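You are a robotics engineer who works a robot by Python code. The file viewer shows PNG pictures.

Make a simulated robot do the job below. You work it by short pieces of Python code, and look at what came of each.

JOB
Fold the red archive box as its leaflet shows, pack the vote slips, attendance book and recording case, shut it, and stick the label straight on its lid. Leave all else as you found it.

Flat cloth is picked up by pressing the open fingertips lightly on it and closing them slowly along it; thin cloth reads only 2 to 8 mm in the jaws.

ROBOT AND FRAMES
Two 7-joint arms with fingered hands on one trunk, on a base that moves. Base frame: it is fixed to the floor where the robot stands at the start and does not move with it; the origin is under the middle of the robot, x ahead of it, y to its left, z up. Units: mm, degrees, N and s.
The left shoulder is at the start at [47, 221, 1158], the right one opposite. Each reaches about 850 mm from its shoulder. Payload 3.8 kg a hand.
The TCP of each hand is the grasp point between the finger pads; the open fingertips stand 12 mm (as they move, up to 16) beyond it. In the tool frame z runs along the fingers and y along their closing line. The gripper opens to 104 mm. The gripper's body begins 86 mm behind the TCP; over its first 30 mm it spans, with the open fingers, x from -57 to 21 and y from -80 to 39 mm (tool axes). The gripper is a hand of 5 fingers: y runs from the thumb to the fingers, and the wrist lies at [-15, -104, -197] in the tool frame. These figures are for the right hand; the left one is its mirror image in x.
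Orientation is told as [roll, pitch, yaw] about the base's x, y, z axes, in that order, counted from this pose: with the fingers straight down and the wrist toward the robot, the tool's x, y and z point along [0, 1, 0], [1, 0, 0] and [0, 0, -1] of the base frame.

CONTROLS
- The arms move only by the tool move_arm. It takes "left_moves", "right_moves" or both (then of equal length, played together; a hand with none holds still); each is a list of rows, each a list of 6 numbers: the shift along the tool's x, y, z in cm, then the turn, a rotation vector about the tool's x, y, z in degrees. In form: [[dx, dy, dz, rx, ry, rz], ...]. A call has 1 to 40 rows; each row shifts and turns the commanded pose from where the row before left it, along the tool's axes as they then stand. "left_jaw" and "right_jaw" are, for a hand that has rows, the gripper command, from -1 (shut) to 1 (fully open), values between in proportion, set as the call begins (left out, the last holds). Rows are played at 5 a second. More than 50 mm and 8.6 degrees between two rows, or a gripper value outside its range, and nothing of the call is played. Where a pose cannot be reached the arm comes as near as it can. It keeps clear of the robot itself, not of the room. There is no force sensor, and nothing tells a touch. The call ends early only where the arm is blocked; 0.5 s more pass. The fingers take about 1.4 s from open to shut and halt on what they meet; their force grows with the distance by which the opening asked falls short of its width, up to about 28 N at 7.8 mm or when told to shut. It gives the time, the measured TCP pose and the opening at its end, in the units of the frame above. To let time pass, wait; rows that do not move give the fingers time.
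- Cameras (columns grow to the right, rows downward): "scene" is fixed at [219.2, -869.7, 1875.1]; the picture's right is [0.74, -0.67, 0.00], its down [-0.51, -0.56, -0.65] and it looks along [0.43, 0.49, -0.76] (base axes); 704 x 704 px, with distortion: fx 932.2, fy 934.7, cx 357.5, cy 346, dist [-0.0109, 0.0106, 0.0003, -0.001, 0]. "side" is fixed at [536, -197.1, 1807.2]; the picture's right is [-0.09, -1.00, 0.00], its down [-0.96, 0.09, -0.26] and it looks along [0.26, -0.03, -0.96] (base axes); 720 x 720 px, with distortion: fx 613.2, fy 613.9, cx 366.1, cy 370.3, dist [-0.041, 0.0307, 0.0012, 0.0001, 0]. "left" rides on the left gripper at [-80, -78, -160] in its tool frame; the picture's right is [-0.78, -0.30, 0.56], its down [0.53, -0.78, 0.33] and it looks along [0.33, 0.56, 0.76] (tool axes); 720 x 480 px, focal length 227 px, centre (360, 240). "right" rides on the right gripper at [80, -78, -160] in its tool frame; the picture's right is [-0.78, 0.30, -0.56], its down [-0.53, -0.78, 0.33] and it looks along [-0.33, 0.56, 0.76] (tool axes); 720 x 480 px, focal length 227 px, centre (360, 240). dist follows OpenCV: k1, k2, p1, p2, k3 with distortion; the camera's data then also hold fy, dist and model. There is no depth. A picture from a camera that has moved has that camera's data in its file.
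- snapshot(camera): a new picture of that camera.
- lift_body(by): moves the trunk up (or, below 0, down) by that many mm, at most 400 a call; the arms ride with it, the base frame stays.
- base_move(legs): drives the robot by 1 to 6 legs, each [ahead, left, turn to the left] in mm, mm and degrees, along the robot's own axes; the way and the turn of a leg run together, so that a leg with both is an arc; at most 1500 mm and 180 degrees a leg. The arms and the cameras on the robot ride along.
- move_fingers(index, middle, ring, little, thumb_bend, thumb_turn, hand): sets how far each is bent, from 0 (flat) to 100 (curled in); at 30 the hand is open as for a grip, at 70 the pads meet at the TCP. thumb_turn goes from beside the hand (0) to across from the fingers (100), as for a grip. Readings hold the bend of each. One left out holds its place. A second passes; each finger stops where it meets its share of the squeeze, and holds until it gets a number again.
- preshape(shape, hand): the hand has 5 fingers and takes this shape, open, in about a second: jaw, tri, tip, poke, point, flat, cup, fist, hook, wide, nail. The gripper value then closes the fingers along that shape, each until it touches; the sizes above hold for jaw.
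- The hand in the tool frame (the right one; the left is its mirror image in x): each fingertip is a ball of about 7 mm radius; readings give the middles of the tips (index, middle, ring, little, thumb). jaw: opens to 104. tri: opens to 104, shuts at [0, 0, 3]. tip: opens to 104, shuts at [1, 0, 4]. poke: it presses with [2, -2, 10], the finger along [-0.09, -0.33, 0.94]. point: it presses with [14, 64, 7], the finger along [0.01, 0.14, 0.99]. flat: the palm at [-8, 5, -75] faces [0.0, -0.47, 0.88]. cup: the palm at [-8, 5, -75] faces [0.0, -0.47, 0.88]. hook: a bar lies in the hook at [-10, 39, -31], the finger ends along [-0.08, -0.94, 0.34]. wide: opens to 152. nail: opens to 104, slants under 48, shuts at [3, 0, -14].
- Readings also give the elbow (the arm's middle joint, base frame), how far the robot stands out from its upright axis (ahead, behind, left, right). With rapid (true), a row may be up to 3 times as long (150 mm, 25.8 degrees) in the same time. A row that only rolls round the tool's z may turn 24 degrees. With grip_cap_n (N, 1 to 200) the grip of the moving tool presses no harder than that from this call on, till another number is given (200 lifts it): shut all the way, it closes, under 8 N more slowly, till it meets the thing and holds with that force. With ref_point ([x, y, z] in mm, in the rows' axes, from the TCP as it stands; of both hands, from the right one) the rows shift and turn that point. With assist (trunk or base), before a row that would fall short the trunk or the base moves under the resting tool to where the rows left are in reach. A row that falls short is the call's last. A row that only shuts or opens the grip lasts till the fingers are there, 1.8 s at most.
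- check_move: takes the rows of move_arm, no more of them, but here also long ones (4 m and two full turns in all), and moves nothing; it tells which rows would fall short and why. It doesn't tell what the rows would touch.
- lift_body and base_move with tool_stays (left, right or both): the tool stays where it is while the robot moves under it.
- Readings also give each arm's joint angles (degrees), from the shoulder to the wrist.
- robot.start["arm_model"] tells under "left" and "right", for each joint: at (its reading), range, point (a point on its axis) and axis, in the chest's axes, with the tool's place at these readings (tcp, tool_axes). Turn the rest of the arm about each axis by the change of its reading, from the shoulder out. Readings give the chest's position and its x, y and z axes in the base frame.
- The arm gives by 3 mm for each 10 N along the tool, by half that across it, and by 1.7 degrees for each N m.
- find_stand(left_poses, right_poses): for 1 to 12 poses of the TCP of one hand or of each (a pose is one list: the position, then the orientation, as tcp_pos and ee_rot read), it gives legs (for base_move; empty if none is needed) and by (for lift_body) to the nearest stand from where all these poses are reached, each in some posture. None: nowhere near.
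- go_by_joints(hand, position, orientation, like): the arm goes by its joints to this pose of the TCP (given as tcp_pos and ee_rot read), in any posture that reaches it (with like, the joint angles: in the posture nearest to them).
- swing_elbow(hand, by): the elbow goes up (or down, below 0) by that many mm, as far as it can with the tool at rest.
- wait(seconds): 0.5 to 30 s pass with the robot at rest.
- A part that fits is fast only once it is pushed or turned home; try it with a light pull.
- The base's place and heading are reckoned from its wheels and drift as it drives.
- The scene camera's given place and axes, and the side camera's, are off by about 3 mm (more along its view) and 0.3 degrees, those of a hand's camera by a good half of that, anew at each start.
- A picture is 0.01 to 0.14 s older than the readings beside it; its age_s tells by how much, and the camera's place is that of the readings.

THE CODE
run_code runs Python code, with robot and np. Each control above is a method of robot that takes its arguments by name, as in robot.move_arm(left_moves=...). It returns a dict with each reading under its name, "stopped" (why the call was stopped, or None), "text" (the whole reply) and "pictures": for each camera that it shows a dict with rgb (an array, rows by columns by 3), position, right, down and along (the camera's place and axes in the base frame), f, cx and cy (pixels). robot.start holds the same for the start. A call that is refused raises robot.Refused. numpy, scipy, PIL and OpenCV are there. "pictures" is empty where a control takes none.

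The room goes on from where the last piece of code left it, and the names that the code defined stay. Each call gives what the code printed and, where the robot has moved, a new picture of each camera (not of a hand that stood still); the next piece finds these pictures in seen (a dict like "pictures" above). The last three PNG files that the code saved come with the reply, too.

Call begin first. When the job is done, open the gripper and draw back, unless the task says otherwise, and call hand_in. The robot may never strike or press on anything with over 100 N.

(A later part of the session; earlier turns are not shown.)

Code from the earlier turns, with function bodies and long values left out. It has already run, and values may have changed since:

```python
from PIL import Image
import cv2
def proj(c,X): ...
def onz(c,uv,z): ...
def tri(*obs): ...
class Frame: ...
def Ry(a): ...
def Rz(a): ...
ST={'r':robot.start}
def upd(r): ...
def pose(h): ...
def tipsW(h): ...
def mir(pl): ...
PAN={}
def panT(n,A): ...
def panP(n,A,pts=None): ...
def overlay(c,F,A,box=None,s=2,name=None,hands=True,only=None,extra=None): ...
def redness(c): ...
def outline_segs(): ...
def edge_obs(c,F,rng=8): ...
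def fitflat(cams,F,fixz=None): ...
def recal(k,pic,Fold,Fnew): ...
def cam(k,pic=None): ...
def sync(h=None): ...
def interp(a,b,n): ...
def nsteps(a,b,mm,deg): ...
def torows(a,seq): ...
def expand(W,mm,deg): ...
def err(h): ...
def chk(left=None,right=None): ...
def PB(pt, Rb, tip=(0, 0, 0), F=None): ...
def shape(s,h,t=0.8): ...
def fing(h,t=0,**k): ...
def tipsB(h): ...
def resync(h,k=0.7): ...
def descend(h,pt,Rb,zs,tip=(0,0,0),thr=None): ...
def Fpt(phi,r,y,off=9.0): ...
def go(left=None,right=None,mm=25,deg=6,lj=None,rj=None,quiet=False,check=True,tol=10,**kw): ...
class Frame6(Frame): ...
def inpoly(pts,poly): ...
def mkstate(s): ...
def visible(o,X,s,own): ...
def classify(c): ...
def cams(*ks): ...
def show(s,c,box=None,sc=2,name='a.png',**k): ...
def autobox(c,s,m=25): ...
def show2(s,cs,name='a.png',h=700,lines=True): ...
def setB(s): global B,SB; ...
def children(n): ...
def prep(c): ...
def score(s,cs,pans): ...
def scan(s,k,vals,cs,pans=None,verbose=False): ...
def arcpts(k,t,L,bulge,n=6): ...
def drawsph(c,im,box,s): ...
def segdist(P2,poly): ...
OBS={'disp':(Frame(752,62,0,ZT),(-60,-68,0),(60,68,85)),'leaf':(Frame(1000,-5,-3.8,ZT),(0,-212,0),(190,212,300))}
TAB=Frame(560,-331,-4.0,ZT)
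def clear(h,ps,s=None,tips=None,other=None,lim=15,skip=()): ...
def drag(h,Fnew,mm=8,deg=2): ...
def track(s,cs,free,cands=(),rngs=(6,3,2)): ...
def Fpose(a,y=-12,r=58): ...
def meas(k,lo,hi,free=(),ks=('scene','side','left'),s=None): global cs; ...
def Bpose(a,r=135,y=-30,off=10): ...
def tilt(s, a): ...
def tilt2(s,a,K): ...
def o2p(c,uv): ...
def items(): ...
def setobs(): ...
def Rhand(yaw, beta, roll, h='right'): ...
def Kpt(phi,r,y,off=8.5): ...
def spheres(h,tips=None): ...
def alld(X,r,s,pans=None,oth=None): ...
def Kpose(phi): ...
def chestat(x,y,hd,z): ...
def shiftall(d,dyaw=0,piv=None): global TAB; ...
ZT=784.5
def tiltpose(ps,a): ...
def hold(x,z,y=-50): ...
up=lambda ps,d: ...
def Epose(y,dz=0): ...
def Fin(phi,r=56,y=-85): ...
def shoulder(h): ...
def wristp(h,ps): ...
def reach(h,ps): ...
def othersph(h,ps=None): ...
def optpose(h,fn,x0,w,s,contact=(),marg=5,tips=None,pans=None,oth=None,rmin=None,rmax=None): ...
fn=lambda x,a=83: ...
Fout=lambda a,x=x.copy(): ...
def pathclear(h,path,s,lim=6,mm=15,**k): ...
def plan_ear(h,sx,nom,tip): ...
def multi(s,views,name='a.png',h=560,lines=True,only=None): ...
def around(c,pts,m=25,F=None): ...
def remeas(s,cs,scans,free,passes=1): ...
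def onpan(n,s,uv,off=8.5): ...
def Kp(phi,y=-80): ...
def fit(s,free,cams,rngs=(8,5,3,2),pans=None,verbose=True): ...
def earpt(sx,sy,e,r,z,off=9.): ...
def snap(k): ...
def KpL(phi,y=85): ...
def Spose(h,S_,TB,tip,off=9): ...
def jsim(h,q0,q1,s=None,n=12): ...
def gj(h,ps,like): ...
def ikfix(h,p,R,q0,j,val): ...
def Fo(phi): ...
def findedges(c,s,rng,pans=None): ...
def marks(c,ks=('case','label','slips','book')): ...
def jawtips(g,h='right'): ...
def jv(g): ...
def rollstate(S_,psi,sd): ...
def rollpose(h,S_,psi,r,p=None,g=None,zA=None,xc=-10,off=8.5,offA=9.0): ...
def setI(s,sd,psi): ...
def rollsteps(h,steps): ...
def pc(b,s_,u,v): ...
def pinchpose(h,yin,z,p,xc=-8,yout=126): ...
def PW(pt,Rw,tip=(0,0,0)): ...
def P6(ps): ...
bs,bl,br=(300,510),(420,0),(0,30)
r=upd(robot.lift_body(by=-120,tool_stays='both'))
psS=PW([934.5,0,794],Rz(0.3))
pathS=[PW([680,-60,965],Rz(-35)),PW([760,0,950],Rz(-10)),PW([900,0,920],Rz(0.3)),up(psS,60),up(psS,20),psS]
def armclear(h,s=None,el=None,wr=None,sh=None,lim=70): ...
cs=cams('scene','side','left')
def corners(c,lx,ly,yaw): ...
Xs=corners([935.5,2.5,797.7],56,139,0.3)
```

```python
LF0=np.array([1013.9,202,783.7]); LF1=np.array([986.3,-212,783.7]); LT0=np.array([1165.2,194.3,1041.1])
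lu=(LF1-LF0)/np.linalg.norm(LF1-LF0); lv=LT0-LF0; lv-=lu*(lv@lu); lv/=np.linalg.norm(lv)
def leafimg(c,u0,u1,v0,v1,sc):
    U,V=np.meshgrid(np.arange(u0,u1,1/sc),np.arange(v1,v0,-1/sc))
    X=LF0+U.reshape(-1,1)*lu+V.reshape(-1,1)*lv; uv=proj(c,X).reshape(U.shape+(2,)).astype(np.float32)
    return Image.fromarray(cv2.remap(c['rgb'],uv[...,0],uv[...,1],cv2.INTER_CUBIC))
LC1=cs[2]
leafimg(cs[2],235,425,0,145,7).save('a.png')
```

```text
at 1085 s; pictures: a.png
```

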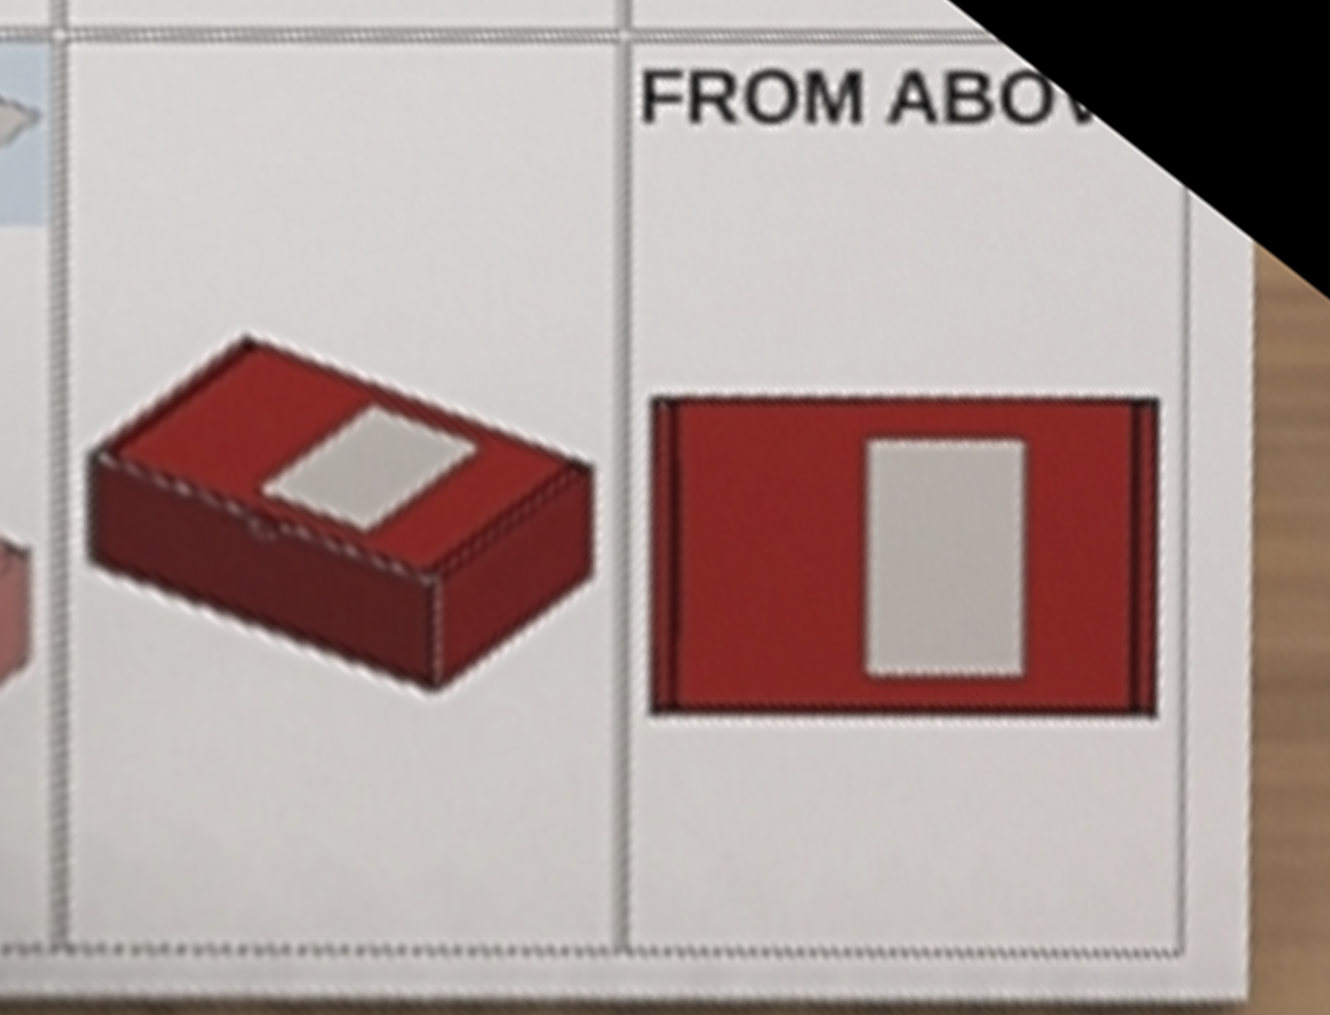

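```python
LABEL_XY=(-0.5,-18.7)
psS=PW([935.5,0,794],Rz(0.3))
go(left=up(psS,20),mm=15); print(armclear('left'))
go(left=up(psS,4),mm=6); go(left=psS,mm=3); print(tipsW('left'))
r=upd(robot.move_arm(left_moves=[[0]*6]*2,left_jaw=-1,grip_cap_n=16)); upd(robot.wait(seconds=0.8))
print(ST['r']['left_finger_gap'],err('left'),tipsW('left'))
go(left=up(psS,16),mm=8); print(ST['r']['left_finger_gap'])
cs=cams('scene','side','left')
overlay(cs[2],None,None,(150,120,560,460),2.4,name='a.png',extra=Xs+[0,0,16])
```

```text
left tcp(box) [255.5 346.   29.8] err [ 1.1 -1.3  0.3] [-0.1 -0.2 -0. ] q [ 58  39 -33  77  43 -68  13]
(array([512.,  63., 951.]), {})
left tcp(box) [253.4 345.5  12.8] err [-1.  -1.7 -0.7] [-0.2 -0.2 -0. ] q [ 57  39 -33  77  43 -66  13]
left tcp(box) [253.4 346.9  10.6] err [-1.  -0.3  1.1] [-0.1 -0.2 -0. ] q [ 56  39 -33  77  43 -66  13]
[[975.2  -6.6 791.4]
 [975.7  11.3 792.6]
 [976.5  28.5 794.1]
 [974.3  41.7 807.5]
 [892.5   0.4 791.3]]
49.3 (array([-0.9, -0.4,  0.9]), array([-0.2, -0.1, -0. ])) [[967.8  -6.5 790.9]
 [968.   11.2 791.1]
 [967.8  28.  795.4]
 [975.6  42.3 807.3]
 [901.9  -0.7 792.3]]
left tcp(box) [254.3 346.9  25.9] err [-0.1 -0.4  0.4] [-0.2 -0.2 -0. ] q [ 58  39 -33  78  43 -68  13]
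49.1
at 1090 s; pictures: scene, left, side, a.png
```

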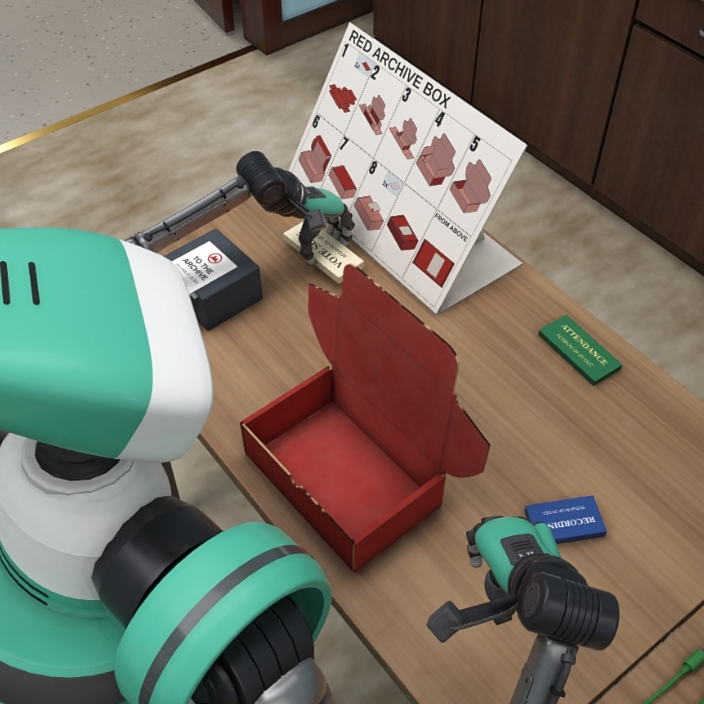

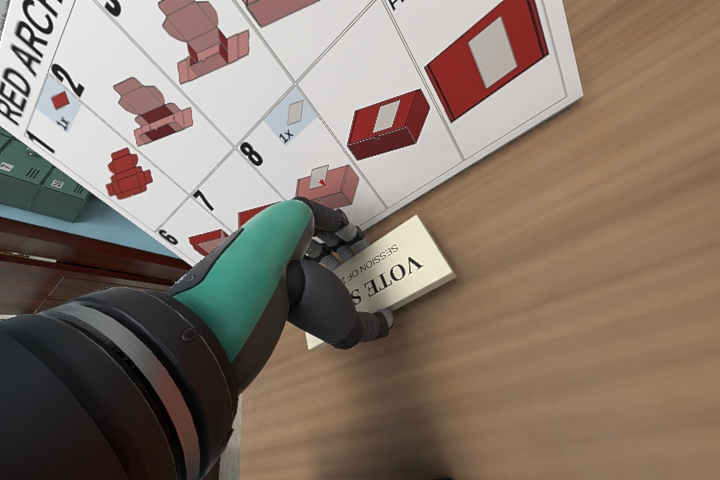

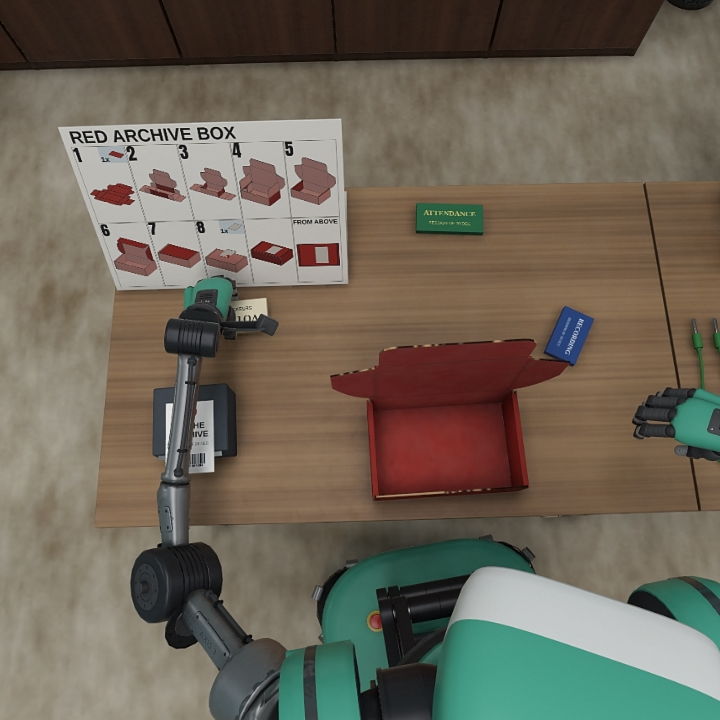

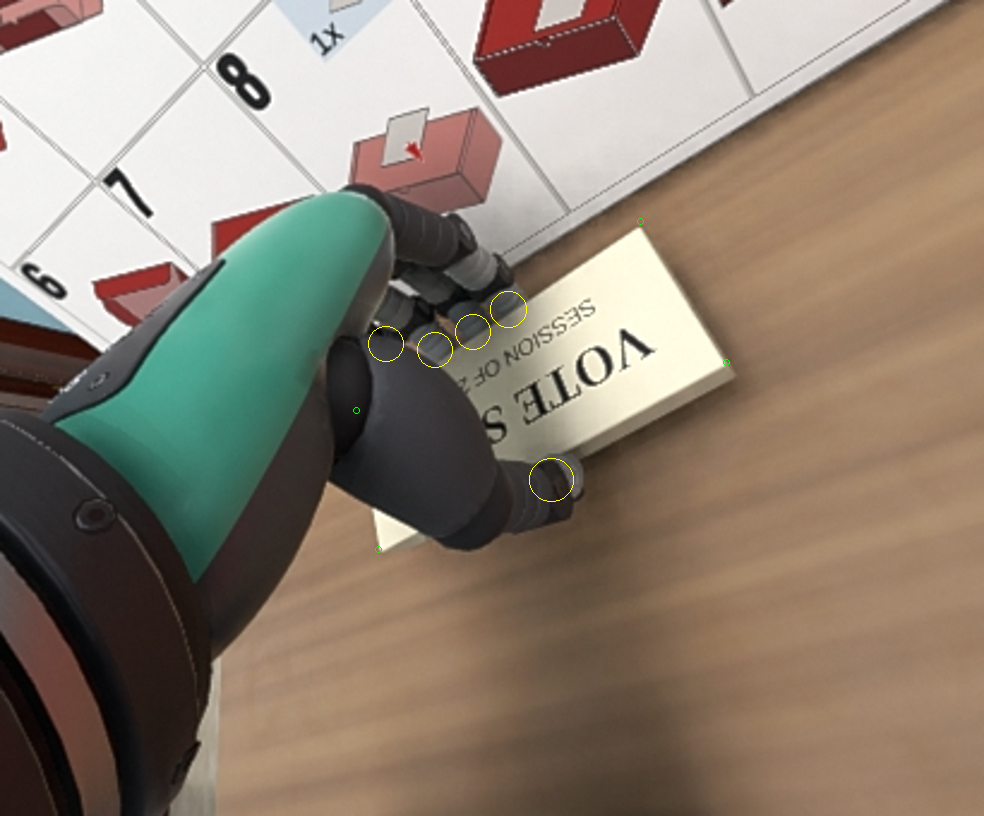

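```python
OBS.pop('slips')
path1=[PW([925,0,900],Rz(0)),PW([810,-25,903],Rz(0))]
pathclear('left',path1,SB,lim=30); go(left=path1,mm=18)
r=upd(robot.lift_body(by=120,tool_stays='both')); print(err('left'),err('right'),r['chest position'],r['left_finger_gap'])
path2=[PW([700,-100,900],Rz(-1)),PB([-5,150,110],Rz(0)),PB([-3,-2.5,108],Rz(0))]
pathclear('left',path2,SB,lim=30); chk(left=path2)
```

```text
path {'table': ('tip0', 27.3), 'leaf': ('f1', 27.6)} reach 389 520
left tcp(box) [127.  317.3 116.7] err [-2.7 -1.6 -1.8] [ 0.  -0.4  0.4] q [ 45  58 -22 115  52 -82  29]
(array([-1.1, -0.8, -3. ]), array([-0.2, -0.2,  0.4])) (array([ 0.8, -0.8, -1.6]), array([-0.1, -0.2,  0.4])) [274.8, -351.3, 1226.0] 49.3
path {'dL': ('f1', 21.6), 'SL': ('tip0', 23.4), 'rL': ('tip0', 23.2), 'IL': ('tip0', 23.3), 'eKL': ('tip0', 27.5), 'lid': ('f1', 23.0)} reach 303 429
every row is in reach
left fingertips at the last pose, as now bent (base frame): [[700.0, -351.0, 888.0], [700.0, -334.0, 888.0], [701.0, -317.0, 891.0], [710.0, -302.0, 904.0], [634.0, -343.0, 889.0]]
at 1096 s; pictures: scene, left, side
```

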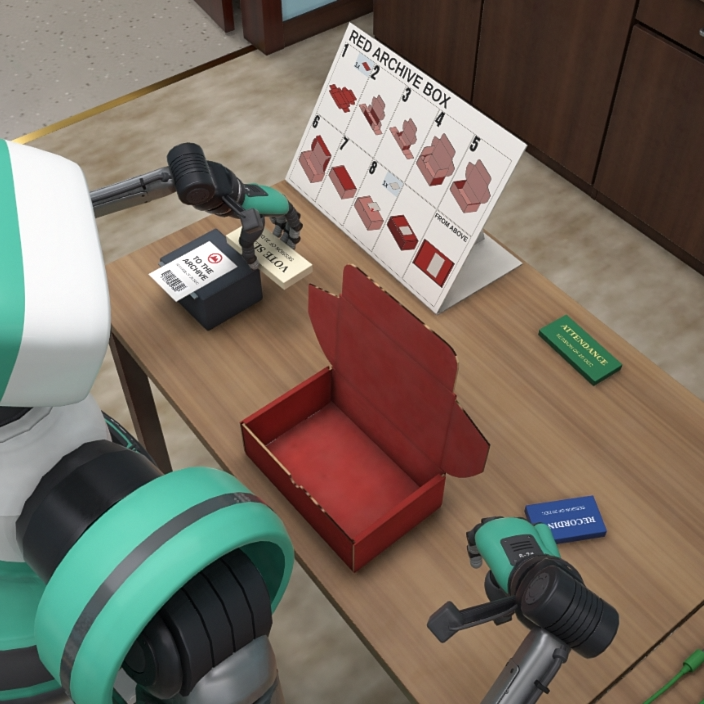

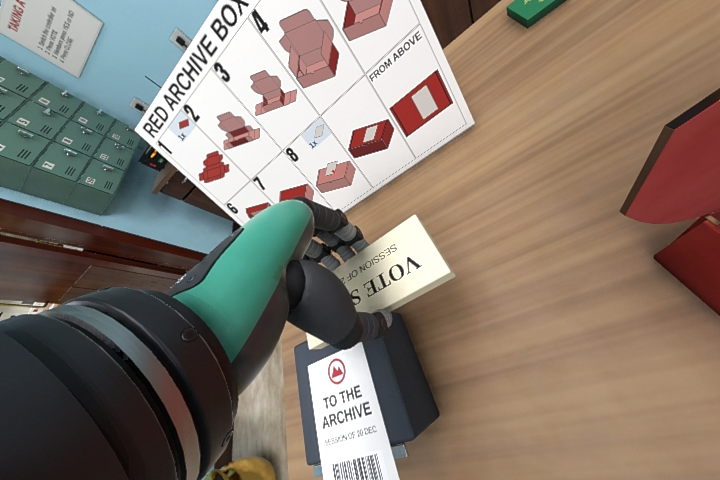

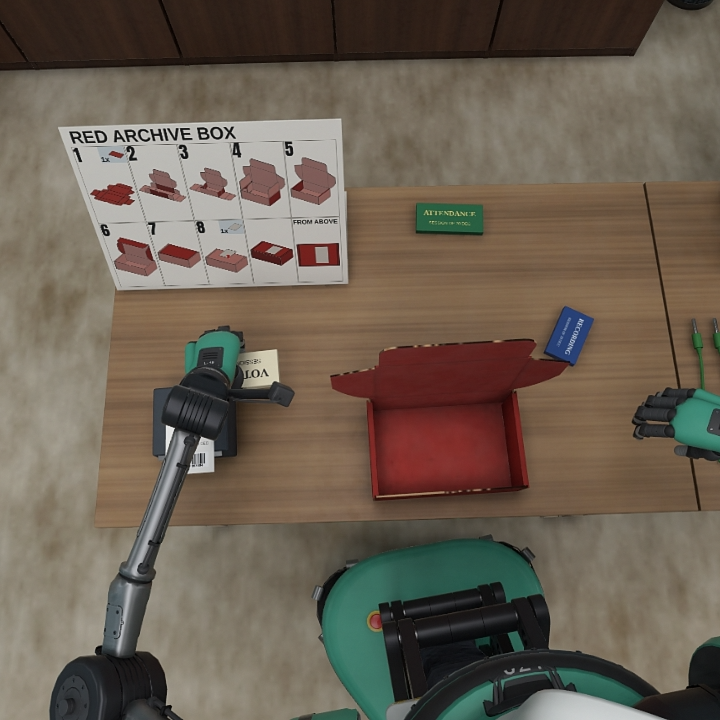

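```python
go(left=path2,mm=18)
go(left=PB([0,-2.5,45],Rz(0)),mm=12)
go(left=PB([0,-2.5,20],Rz(0)),mm=8)
print(ST['r']['left_finger_gap'],tipsB('left'))
cs=cams('scene','side','left')
ptsB=[[-80,125,0],[80,125,0],[-80,-125,80],[80,-125,80]]
multi(SB,[around(c,ptsB,10) for c in cs],'a.png',h=560,lines=False)
```

```text
left tcp(box) [ -3.7  -3.8 107. ] err [-0.7 -1.3 -1. ] [ 0.  -0.3  0.1] q [ 29  18 -59 121   1 -96  56]
left tcp(box) [-1.6 -3.4 43.3] err [-1.6 -0.9 -1.7] [-0.1 -0.3  0.1] q [ 26  20 -62 114  -2 -86  59]
left tcp(box) [-1.4 -2.9 19. ] err [-1.4 -0.4 -1. ] [-0.1 -0.3  0.1] q [ 25  21 -63 111  -4 -82  60]
49.0 [[ 31.8  -9.2  15.1]
 [ 32.1   8.5  15.4]
 [ 32.7  25.7  18.7]
 [ 40.4  40.   31.5]
 [-34.3  -3.5  16.4]]
at 1104 s; pictures: scene, left, side, a.png
```

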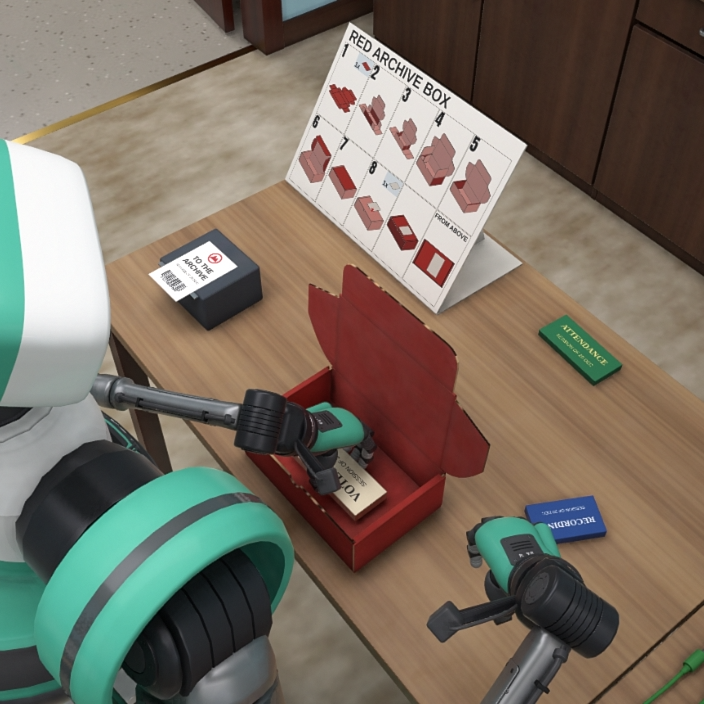

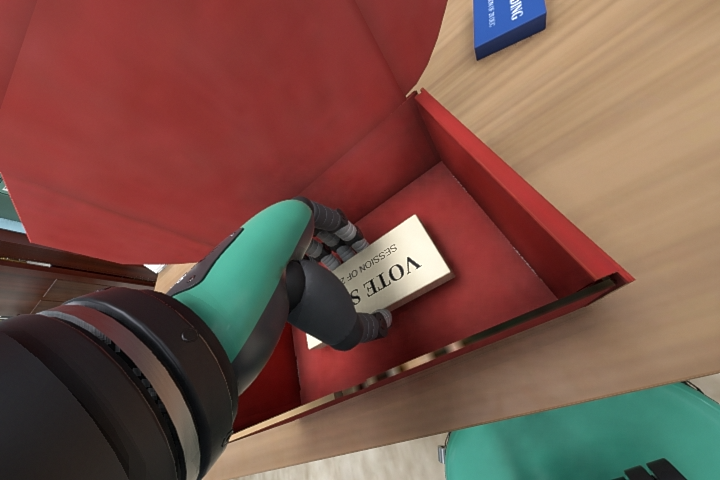

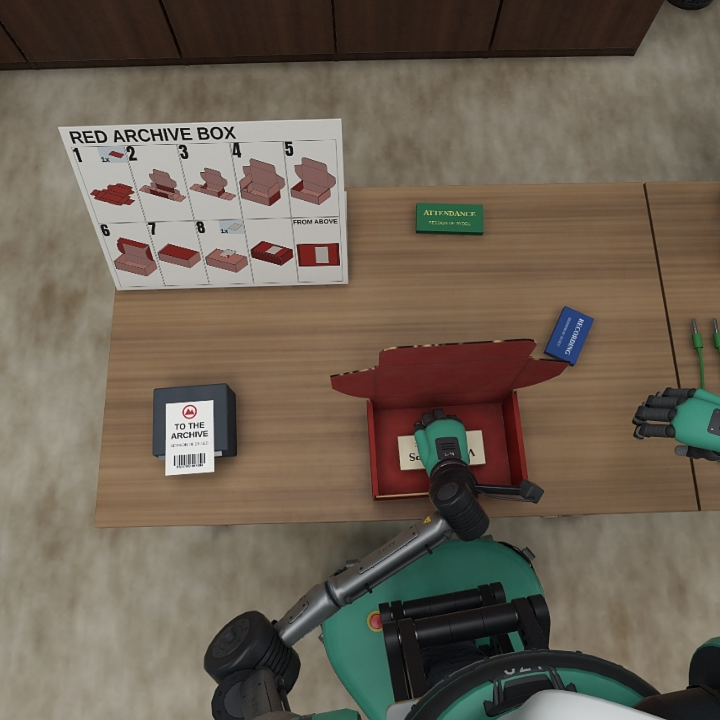

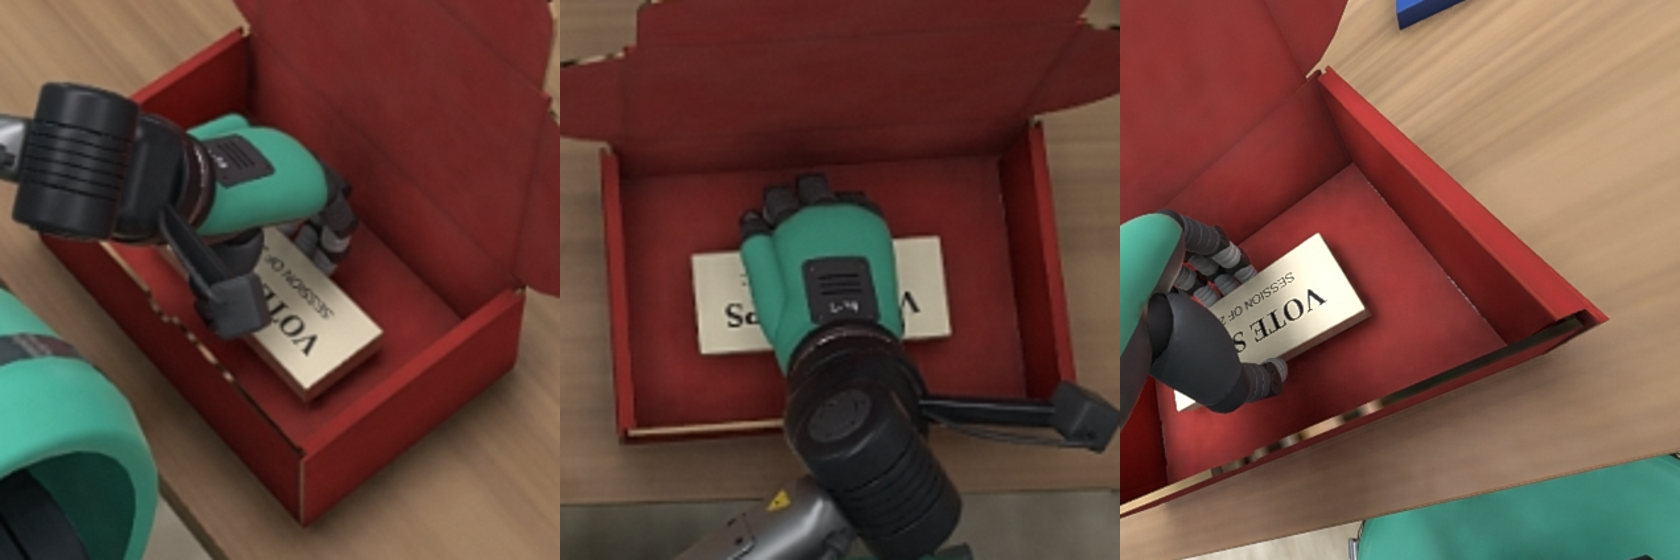

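```python
go(left=PB([0,-2.5,12],Rz(0)),mm=3)
r=upd(robot.move_arm(left_moves=[[0]*6]*2,left_jaw=jv(40))); upd(robot.wait(seconds=0.8)); print(ST['r']['left_finger_gap'],tipsB('left'))
go(left=[PB([-1,-2.5,45],Rz(0)),PB([-4,0,112],Rz(0))],mm=14)
pathP=[PB([-8,60,118],Rz(-40)),PB([-3,113,112],Rz(-88))]
pathclear('left',pathP,SB,lim=25)
go(left=pathP,lj=jv(24))
cs=cams('scene','side','left')
s=fit(SB,['x','y','yaw','K','lid'],cs,rngs=(4,2)); setB(s)
multi(SB,[around(c,ptsB,10) for c in cs],'a.png',h=560,lines=False)
```

```text
left tcp(box) [-2.3 -3.8 13. ] err [-2.3 -1.3  1. ] [ 0.  -0.4  0.1] q [ 24  21 -63 110  -5 -81  61]
64.9 [[ 38.9  -8.5   7.2]
 [ 39.5   8.1   6.6]
 [ 39.4  25.2  11.6]
 [ 39.4  39.2  23.5]
 [-43.   -3.    8. ]]
left tcp(box) [ -5.4  -1.1 110.2] err [-1.4 -1.1 -1.8] [-0.1 -0.3  0.1] q [ 30  19 -59 122   2 -96  57]
path {'lid': ('f1', 21.2)} reach 329 410
left tcp(box) [ -3.6 111.9 110.8] err [-0.6 -1.1 -1.2] [-0.2 -0.2 -0. ] q [ 41  47 -49 109  85 -72 -49]
{'x': 671.6, 'y': -340.0, 'yaw': -1.6, 'K': 85.8, 'lid': -0.6} med 0.54 n 716
at 1112 s; pictures: scene, left, side, a.png
```

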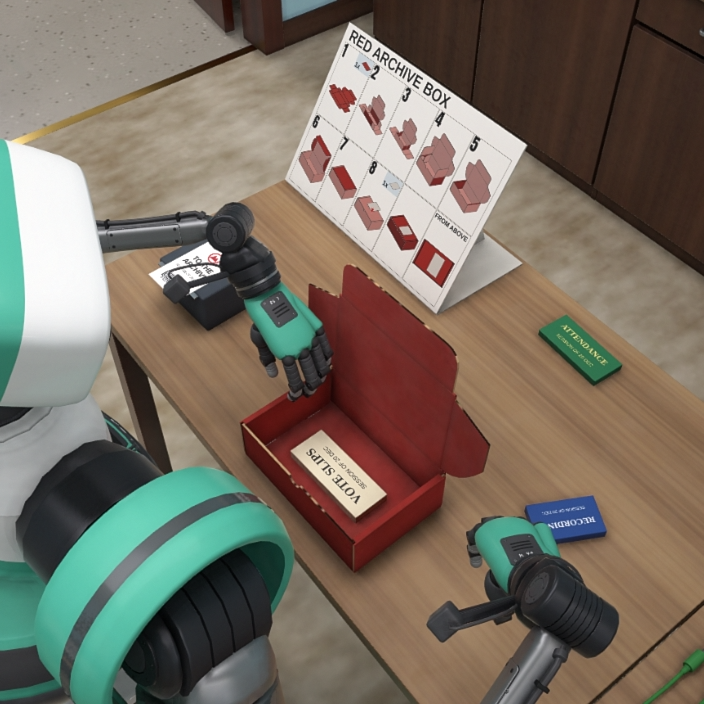

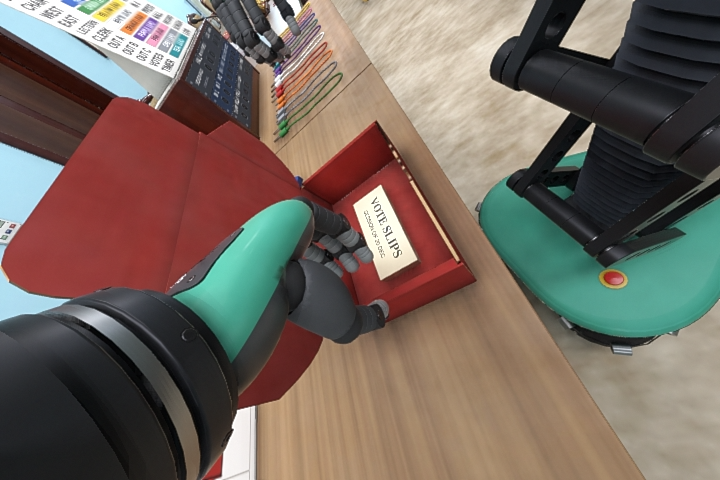

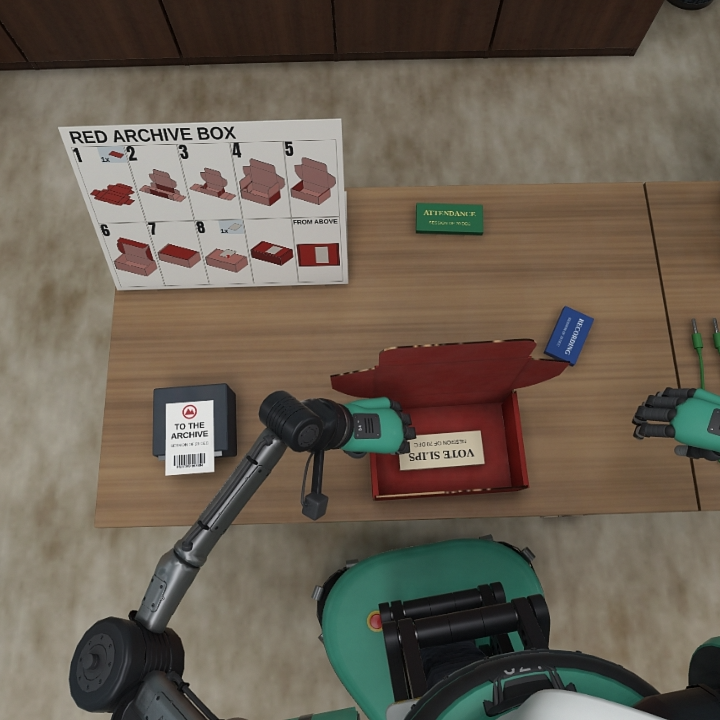

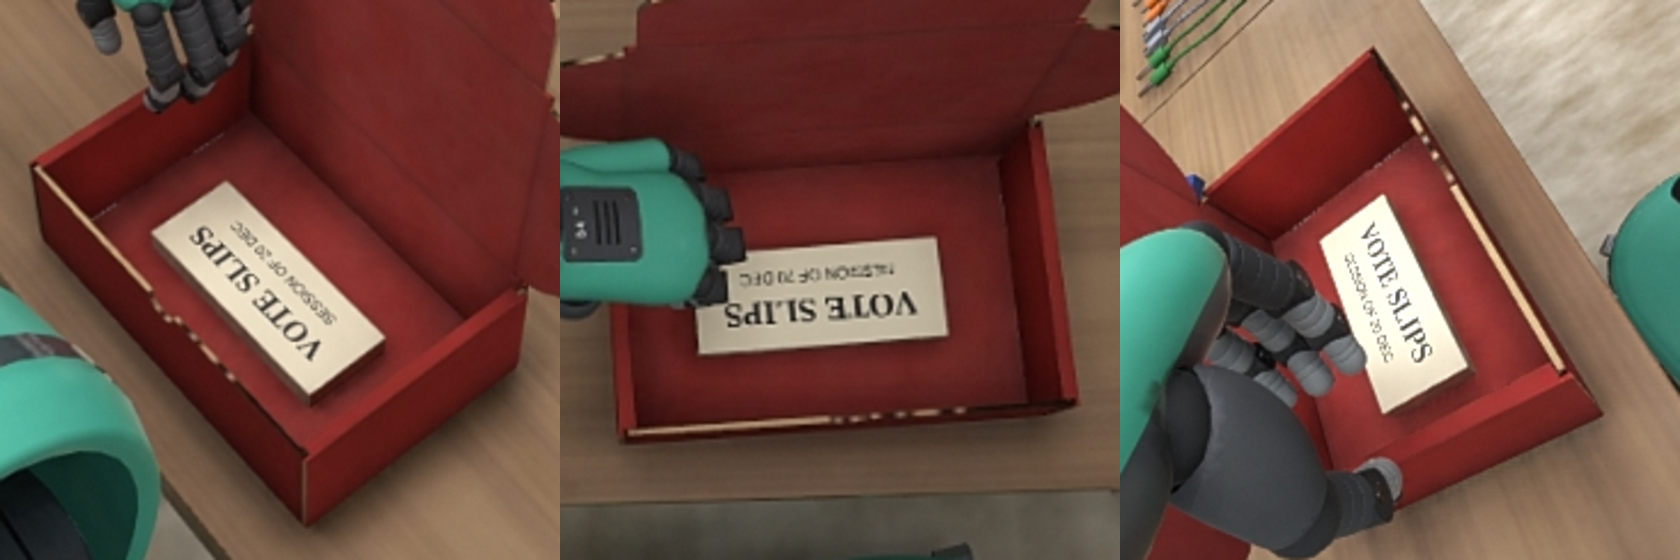

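```python
pp=PB([-3,113.5,40],Rz(-90))
go(left=pp,mm=12)
r=upd(robot.move_arm(left_moves=[[0]*6]*2,left_jaw=-1,grip_cap_n=14)); upd(robot.wait(seconds=0.8)); print(ST['r']['left_finger_gap'],err('left'))
pp2=(pp[0]+np.array([0,100,0.5]),pp[1])
pathclear('left',[pp2],None,lim=40)
go(left=pp2,mm=7)
r=upd(robot.move_arm(left_moves=[[0]*6]*2,left_jaw=jv(24))); upd(robot.wait(seconds=0.8))
go(left=up(pp2,90),mm=15)
cs=cams('scene','side','left')
s=fit(dict(SB,y=SB['y']+100),['x','y','yaw'],cs,rngs=(10,6,3)); s=fit(s,['x','y','yaw','K','lid','F'],cs,rngs=(3,2)); setB(s)
show2(s,cs[:2])
```

```text
left tcp(box) [ -4.  112.7  38.7] err [-1.  -0.8 -1.3] [-0.3 -0.   0.5] q [ 36  44 -52 101  83 -68 -58]
1.8 (array([-1.1, -0.8, -1. ]), array([-0.2, -0. ,  0.2]))
path {'table': ('tip1', 28.9)} reach 441 453
left tcp(box) [ -7.5 212.5  38.9] err [-1.8 -0.9 -1.6] [-0.3 -0.   0.2] q [ 34  55 -47  98  94 -69 -72]
left tcp(box) [ -8.2 212.2 128.1] err [-2.5 -1.2 -2.4] [-0.1  0.1  0.3] q [ 38  59 -42 106  98 -76 -64]
{'x': 681.7, 'y': -241.7, 'yaw': 4.2} med 0.69 n 768
{'x': 681.7, 'y': -241.9, 'yaw': 4.2, 'K': 86.4, 'lid': -1.4, 'F': 90.3} med 0.58 n 722
at 1124 s; pictures: scene, left, side, a.png
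```

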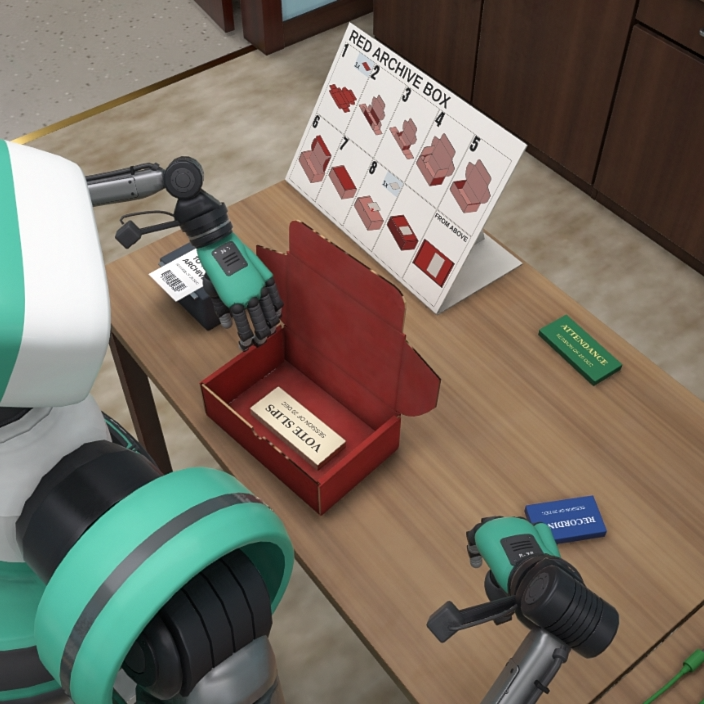

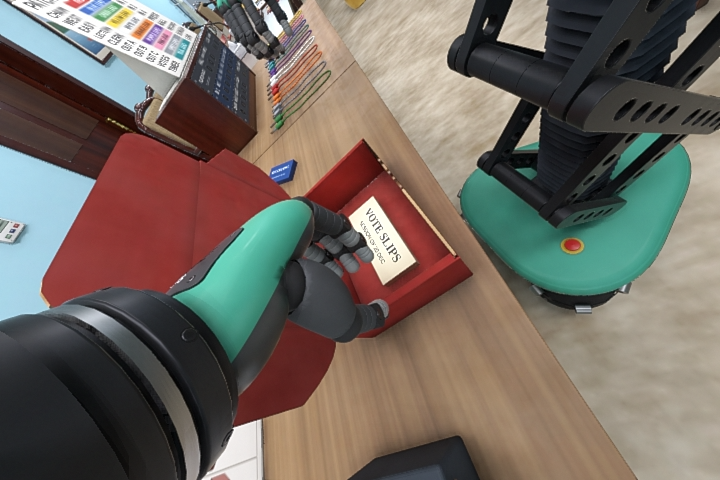

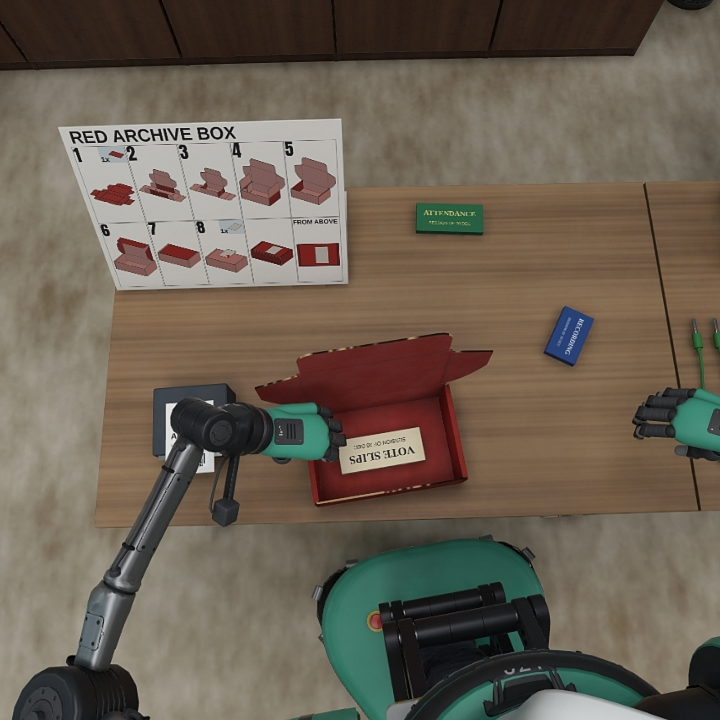

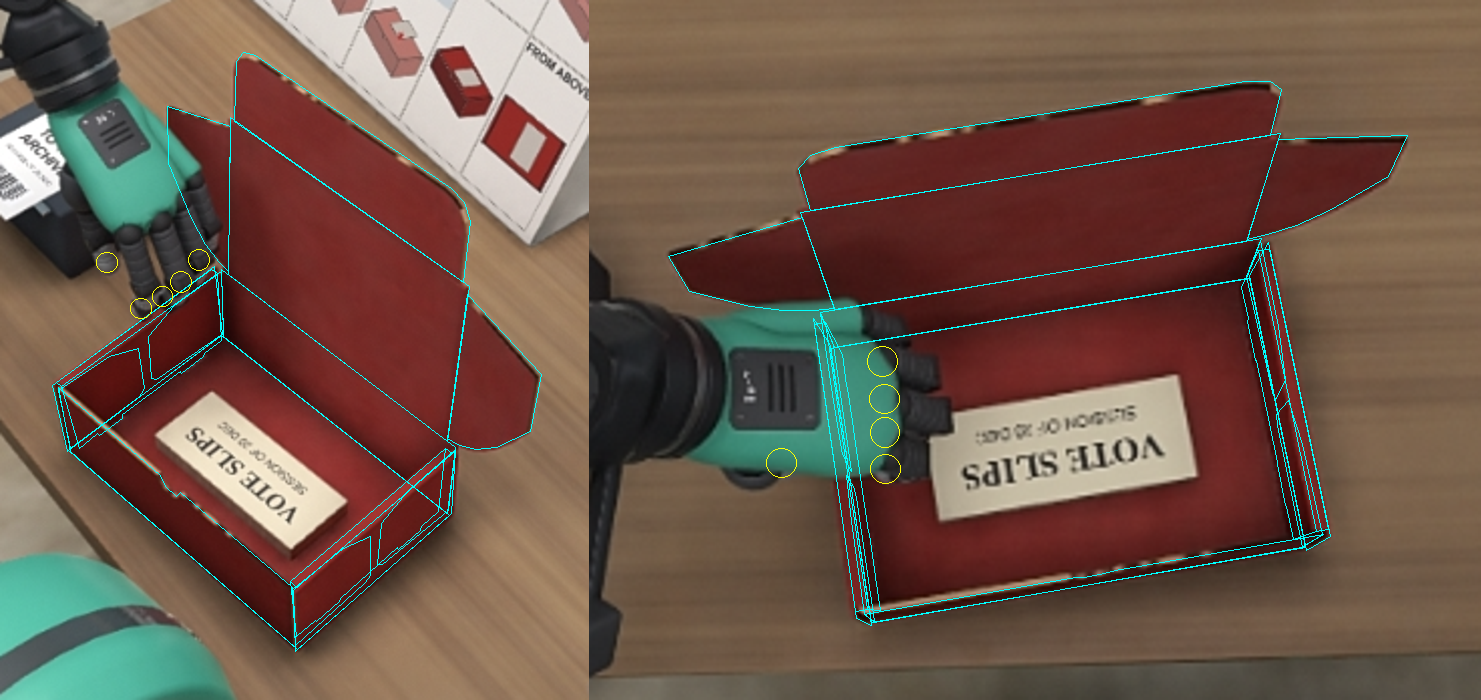

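```python
pkL=PW([590,-60,1000],Rz(-70))
pathclear('left',[pkL],SB,lim=40); go(left=pkL)
r=upd(robot.base_move(legs=[[0,0,20]],tool_stays='right')); print(r['text'].split('time_s')[0],r['robot x, y, heading'],err('right'),r['right_joint angles'])
sync('left'); print(pose('left')[0])
r=upd(robot.lift_body(by=-150,tool_stays='both')); print(r['text'].split('time_s')[0],r['chest position'],err('right'),r['right_joint angles'],armclear('right'),armclear('left'))
cs=cams('scene','side','right')
sf=fit(SB,['x','y','yaw'],cs[:2],rngs=(4,2)); sr=fit(SB,['x','y','yaw'],cs[2:],rngs=(8,4,2))
psK=PW([1095.6,-406,794.5],Rz(-7))
pathK=[PW([760,-600,950],Rz(25)),PW([900,-540,900],Rz(0)),PW([1060,-440,870],Rz(-7)),up(psK,50),psK]
pathclear('right',pathK,SB,lim=40,tips=jawtips(42)); chk(right=pathK)
```

```text
path {} reach 321 409
left tcp(box) [-82.7 188.6 213.2] err [-4.7  0.4 -2.3] [-0.2 -0.1  0.3] q [ 29 106 -37 130 128 -49 -61]
 [284.9, -354.4, 24.3] (array([-1.2, -0.2, -1.5]), array([-0.1, -0. ,  0.2])) [-35.1, 13.2, 65.0, 137.6, 84.7, -95.8, -52.0]
[469.2  26.7 997.6]
 [321.9, -332.5, 1067.4] (array([-0.7,  1.3, -0.5]), array([-0. , -0.2,  0.1])) [-27.9, 30.9, 97.2, 139.7, 116.6, -107.9, -29.9] (array([ 373., -745.,  888.]), {}) (array([  85.,   75., 1191.]), {})
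{'x': 681.8, 'y': -242.3, 'yaw': 4.2} med 0.44 n 484
{'x': 680.6, 'y': -242.8, 'yaw': 4.2} med 0.46 n 299
path {'table': ('tip1', -1.0), 'book': ('tip4', 6.1)} reach 269 558
every row is in reach
right fingertips at the last pose, as now bent (base frame): [[1125.0, -403.0, 791.0], [1123.0, -419.0, 791.0], [1122.0, -435.0, 795.0], [1122.0, -452.0, 807.0], [1063.0, -401.0, 792.0]]
at 1132 s; pictures: scene, left, side
```

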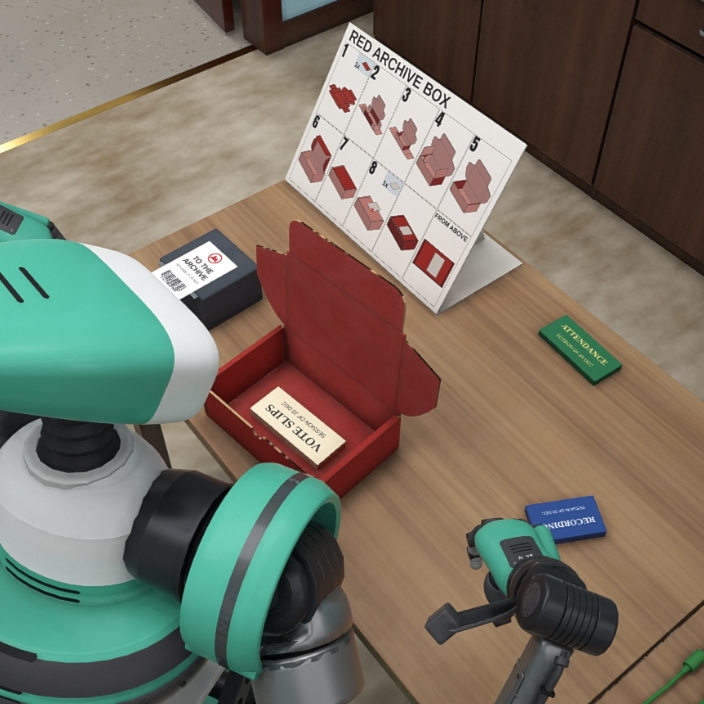

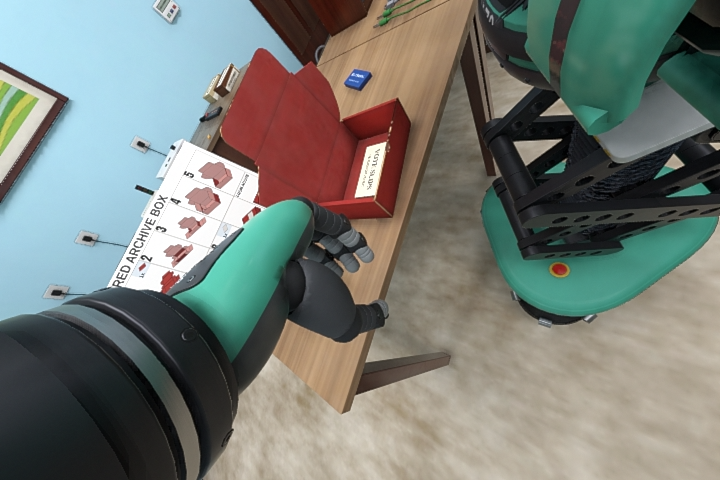

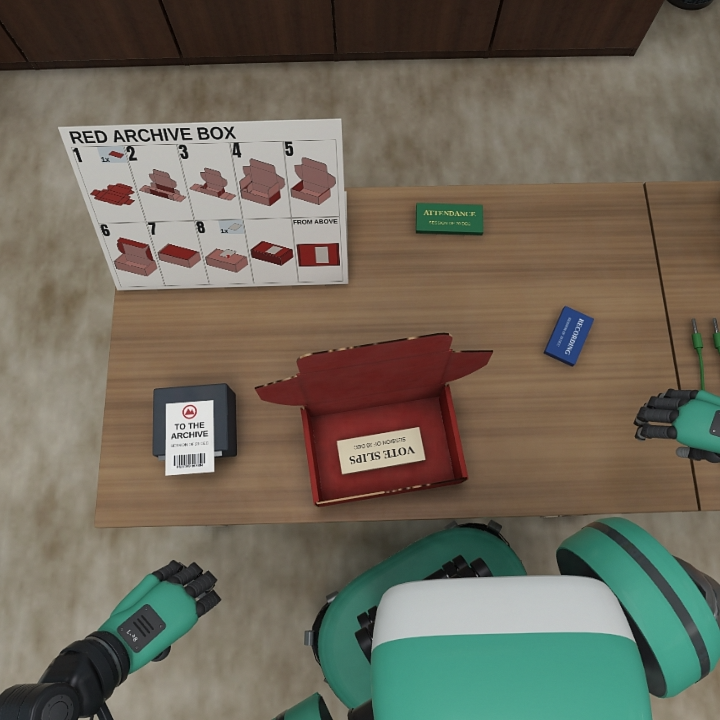

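```python
go(right=pathK[0],rj=jv(42)); print(armclear('right'))
go(right=pathK[1]); a=armclear('right'); print(a)
if min([v[1] for v in a[1].values()]+[99])>30:
    go(right=PW([990,-490,890],Rz(-5))); a=armclear('right'); print(a)
if min([v[1] for v in a[1].values()]+[99])>30:
    go(right=pathK[2]); a=armclear('right'); print(a)
if min([v[1] for v in a[1].values()]+[99])>25:
    go(right=pathK[3]); a=armclear('right'); print(a)
cs=cams('scene','side','right')
Xk=corners([1095.4,-408.5,793.8],57,123,-7)
overlay(cs[2],None,None,(150,120,560,460),2.4,name='a.png',extra=Xk)
```

```text
right tcp(box) [  50.  -362.1  165.7] err [-1.5  0.8  0.2] [-0.1  0.3  0.2] q [-39  52  87 139  88 -88  10]
(array([ 438., -795.,  964.]), {})
right tcp(box) [ 195.2 -313.9  115.7] err [-0.4 -0.5  0.2] [-0.2  0.1  0.3] q [-43  83  66 122  63 -76  52]
(array([ 570., -785., 1043.]), {})
right tcp(box) [ 287.  -270.5  108.2] err [-2.  -0.3  2.7] [ 0.2 -0.2  0.2] q [-46 106  61 102  65 -68  62]
(array([ 648., -732., 1098.]), {})
right tcp(box) [ 362.  -223.7   86.4] err [-0.6  1.8  0.9] [ 0.1 -0.3  0.3] q [-51 125  57  81  72 -59  64]
(array([ 702., -651., 1122.]), {})
right tcp(box) [ 398.5 -193.7   58.6] err [-2.1  0.6 -1.4] [ 0.1 -0.2  0.3] q [-59 136  57  67  76 -54  62]
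(array([ 727., -598., 1111.]), {})
at 1140 s; pictures: scene, right, side, a.png
```

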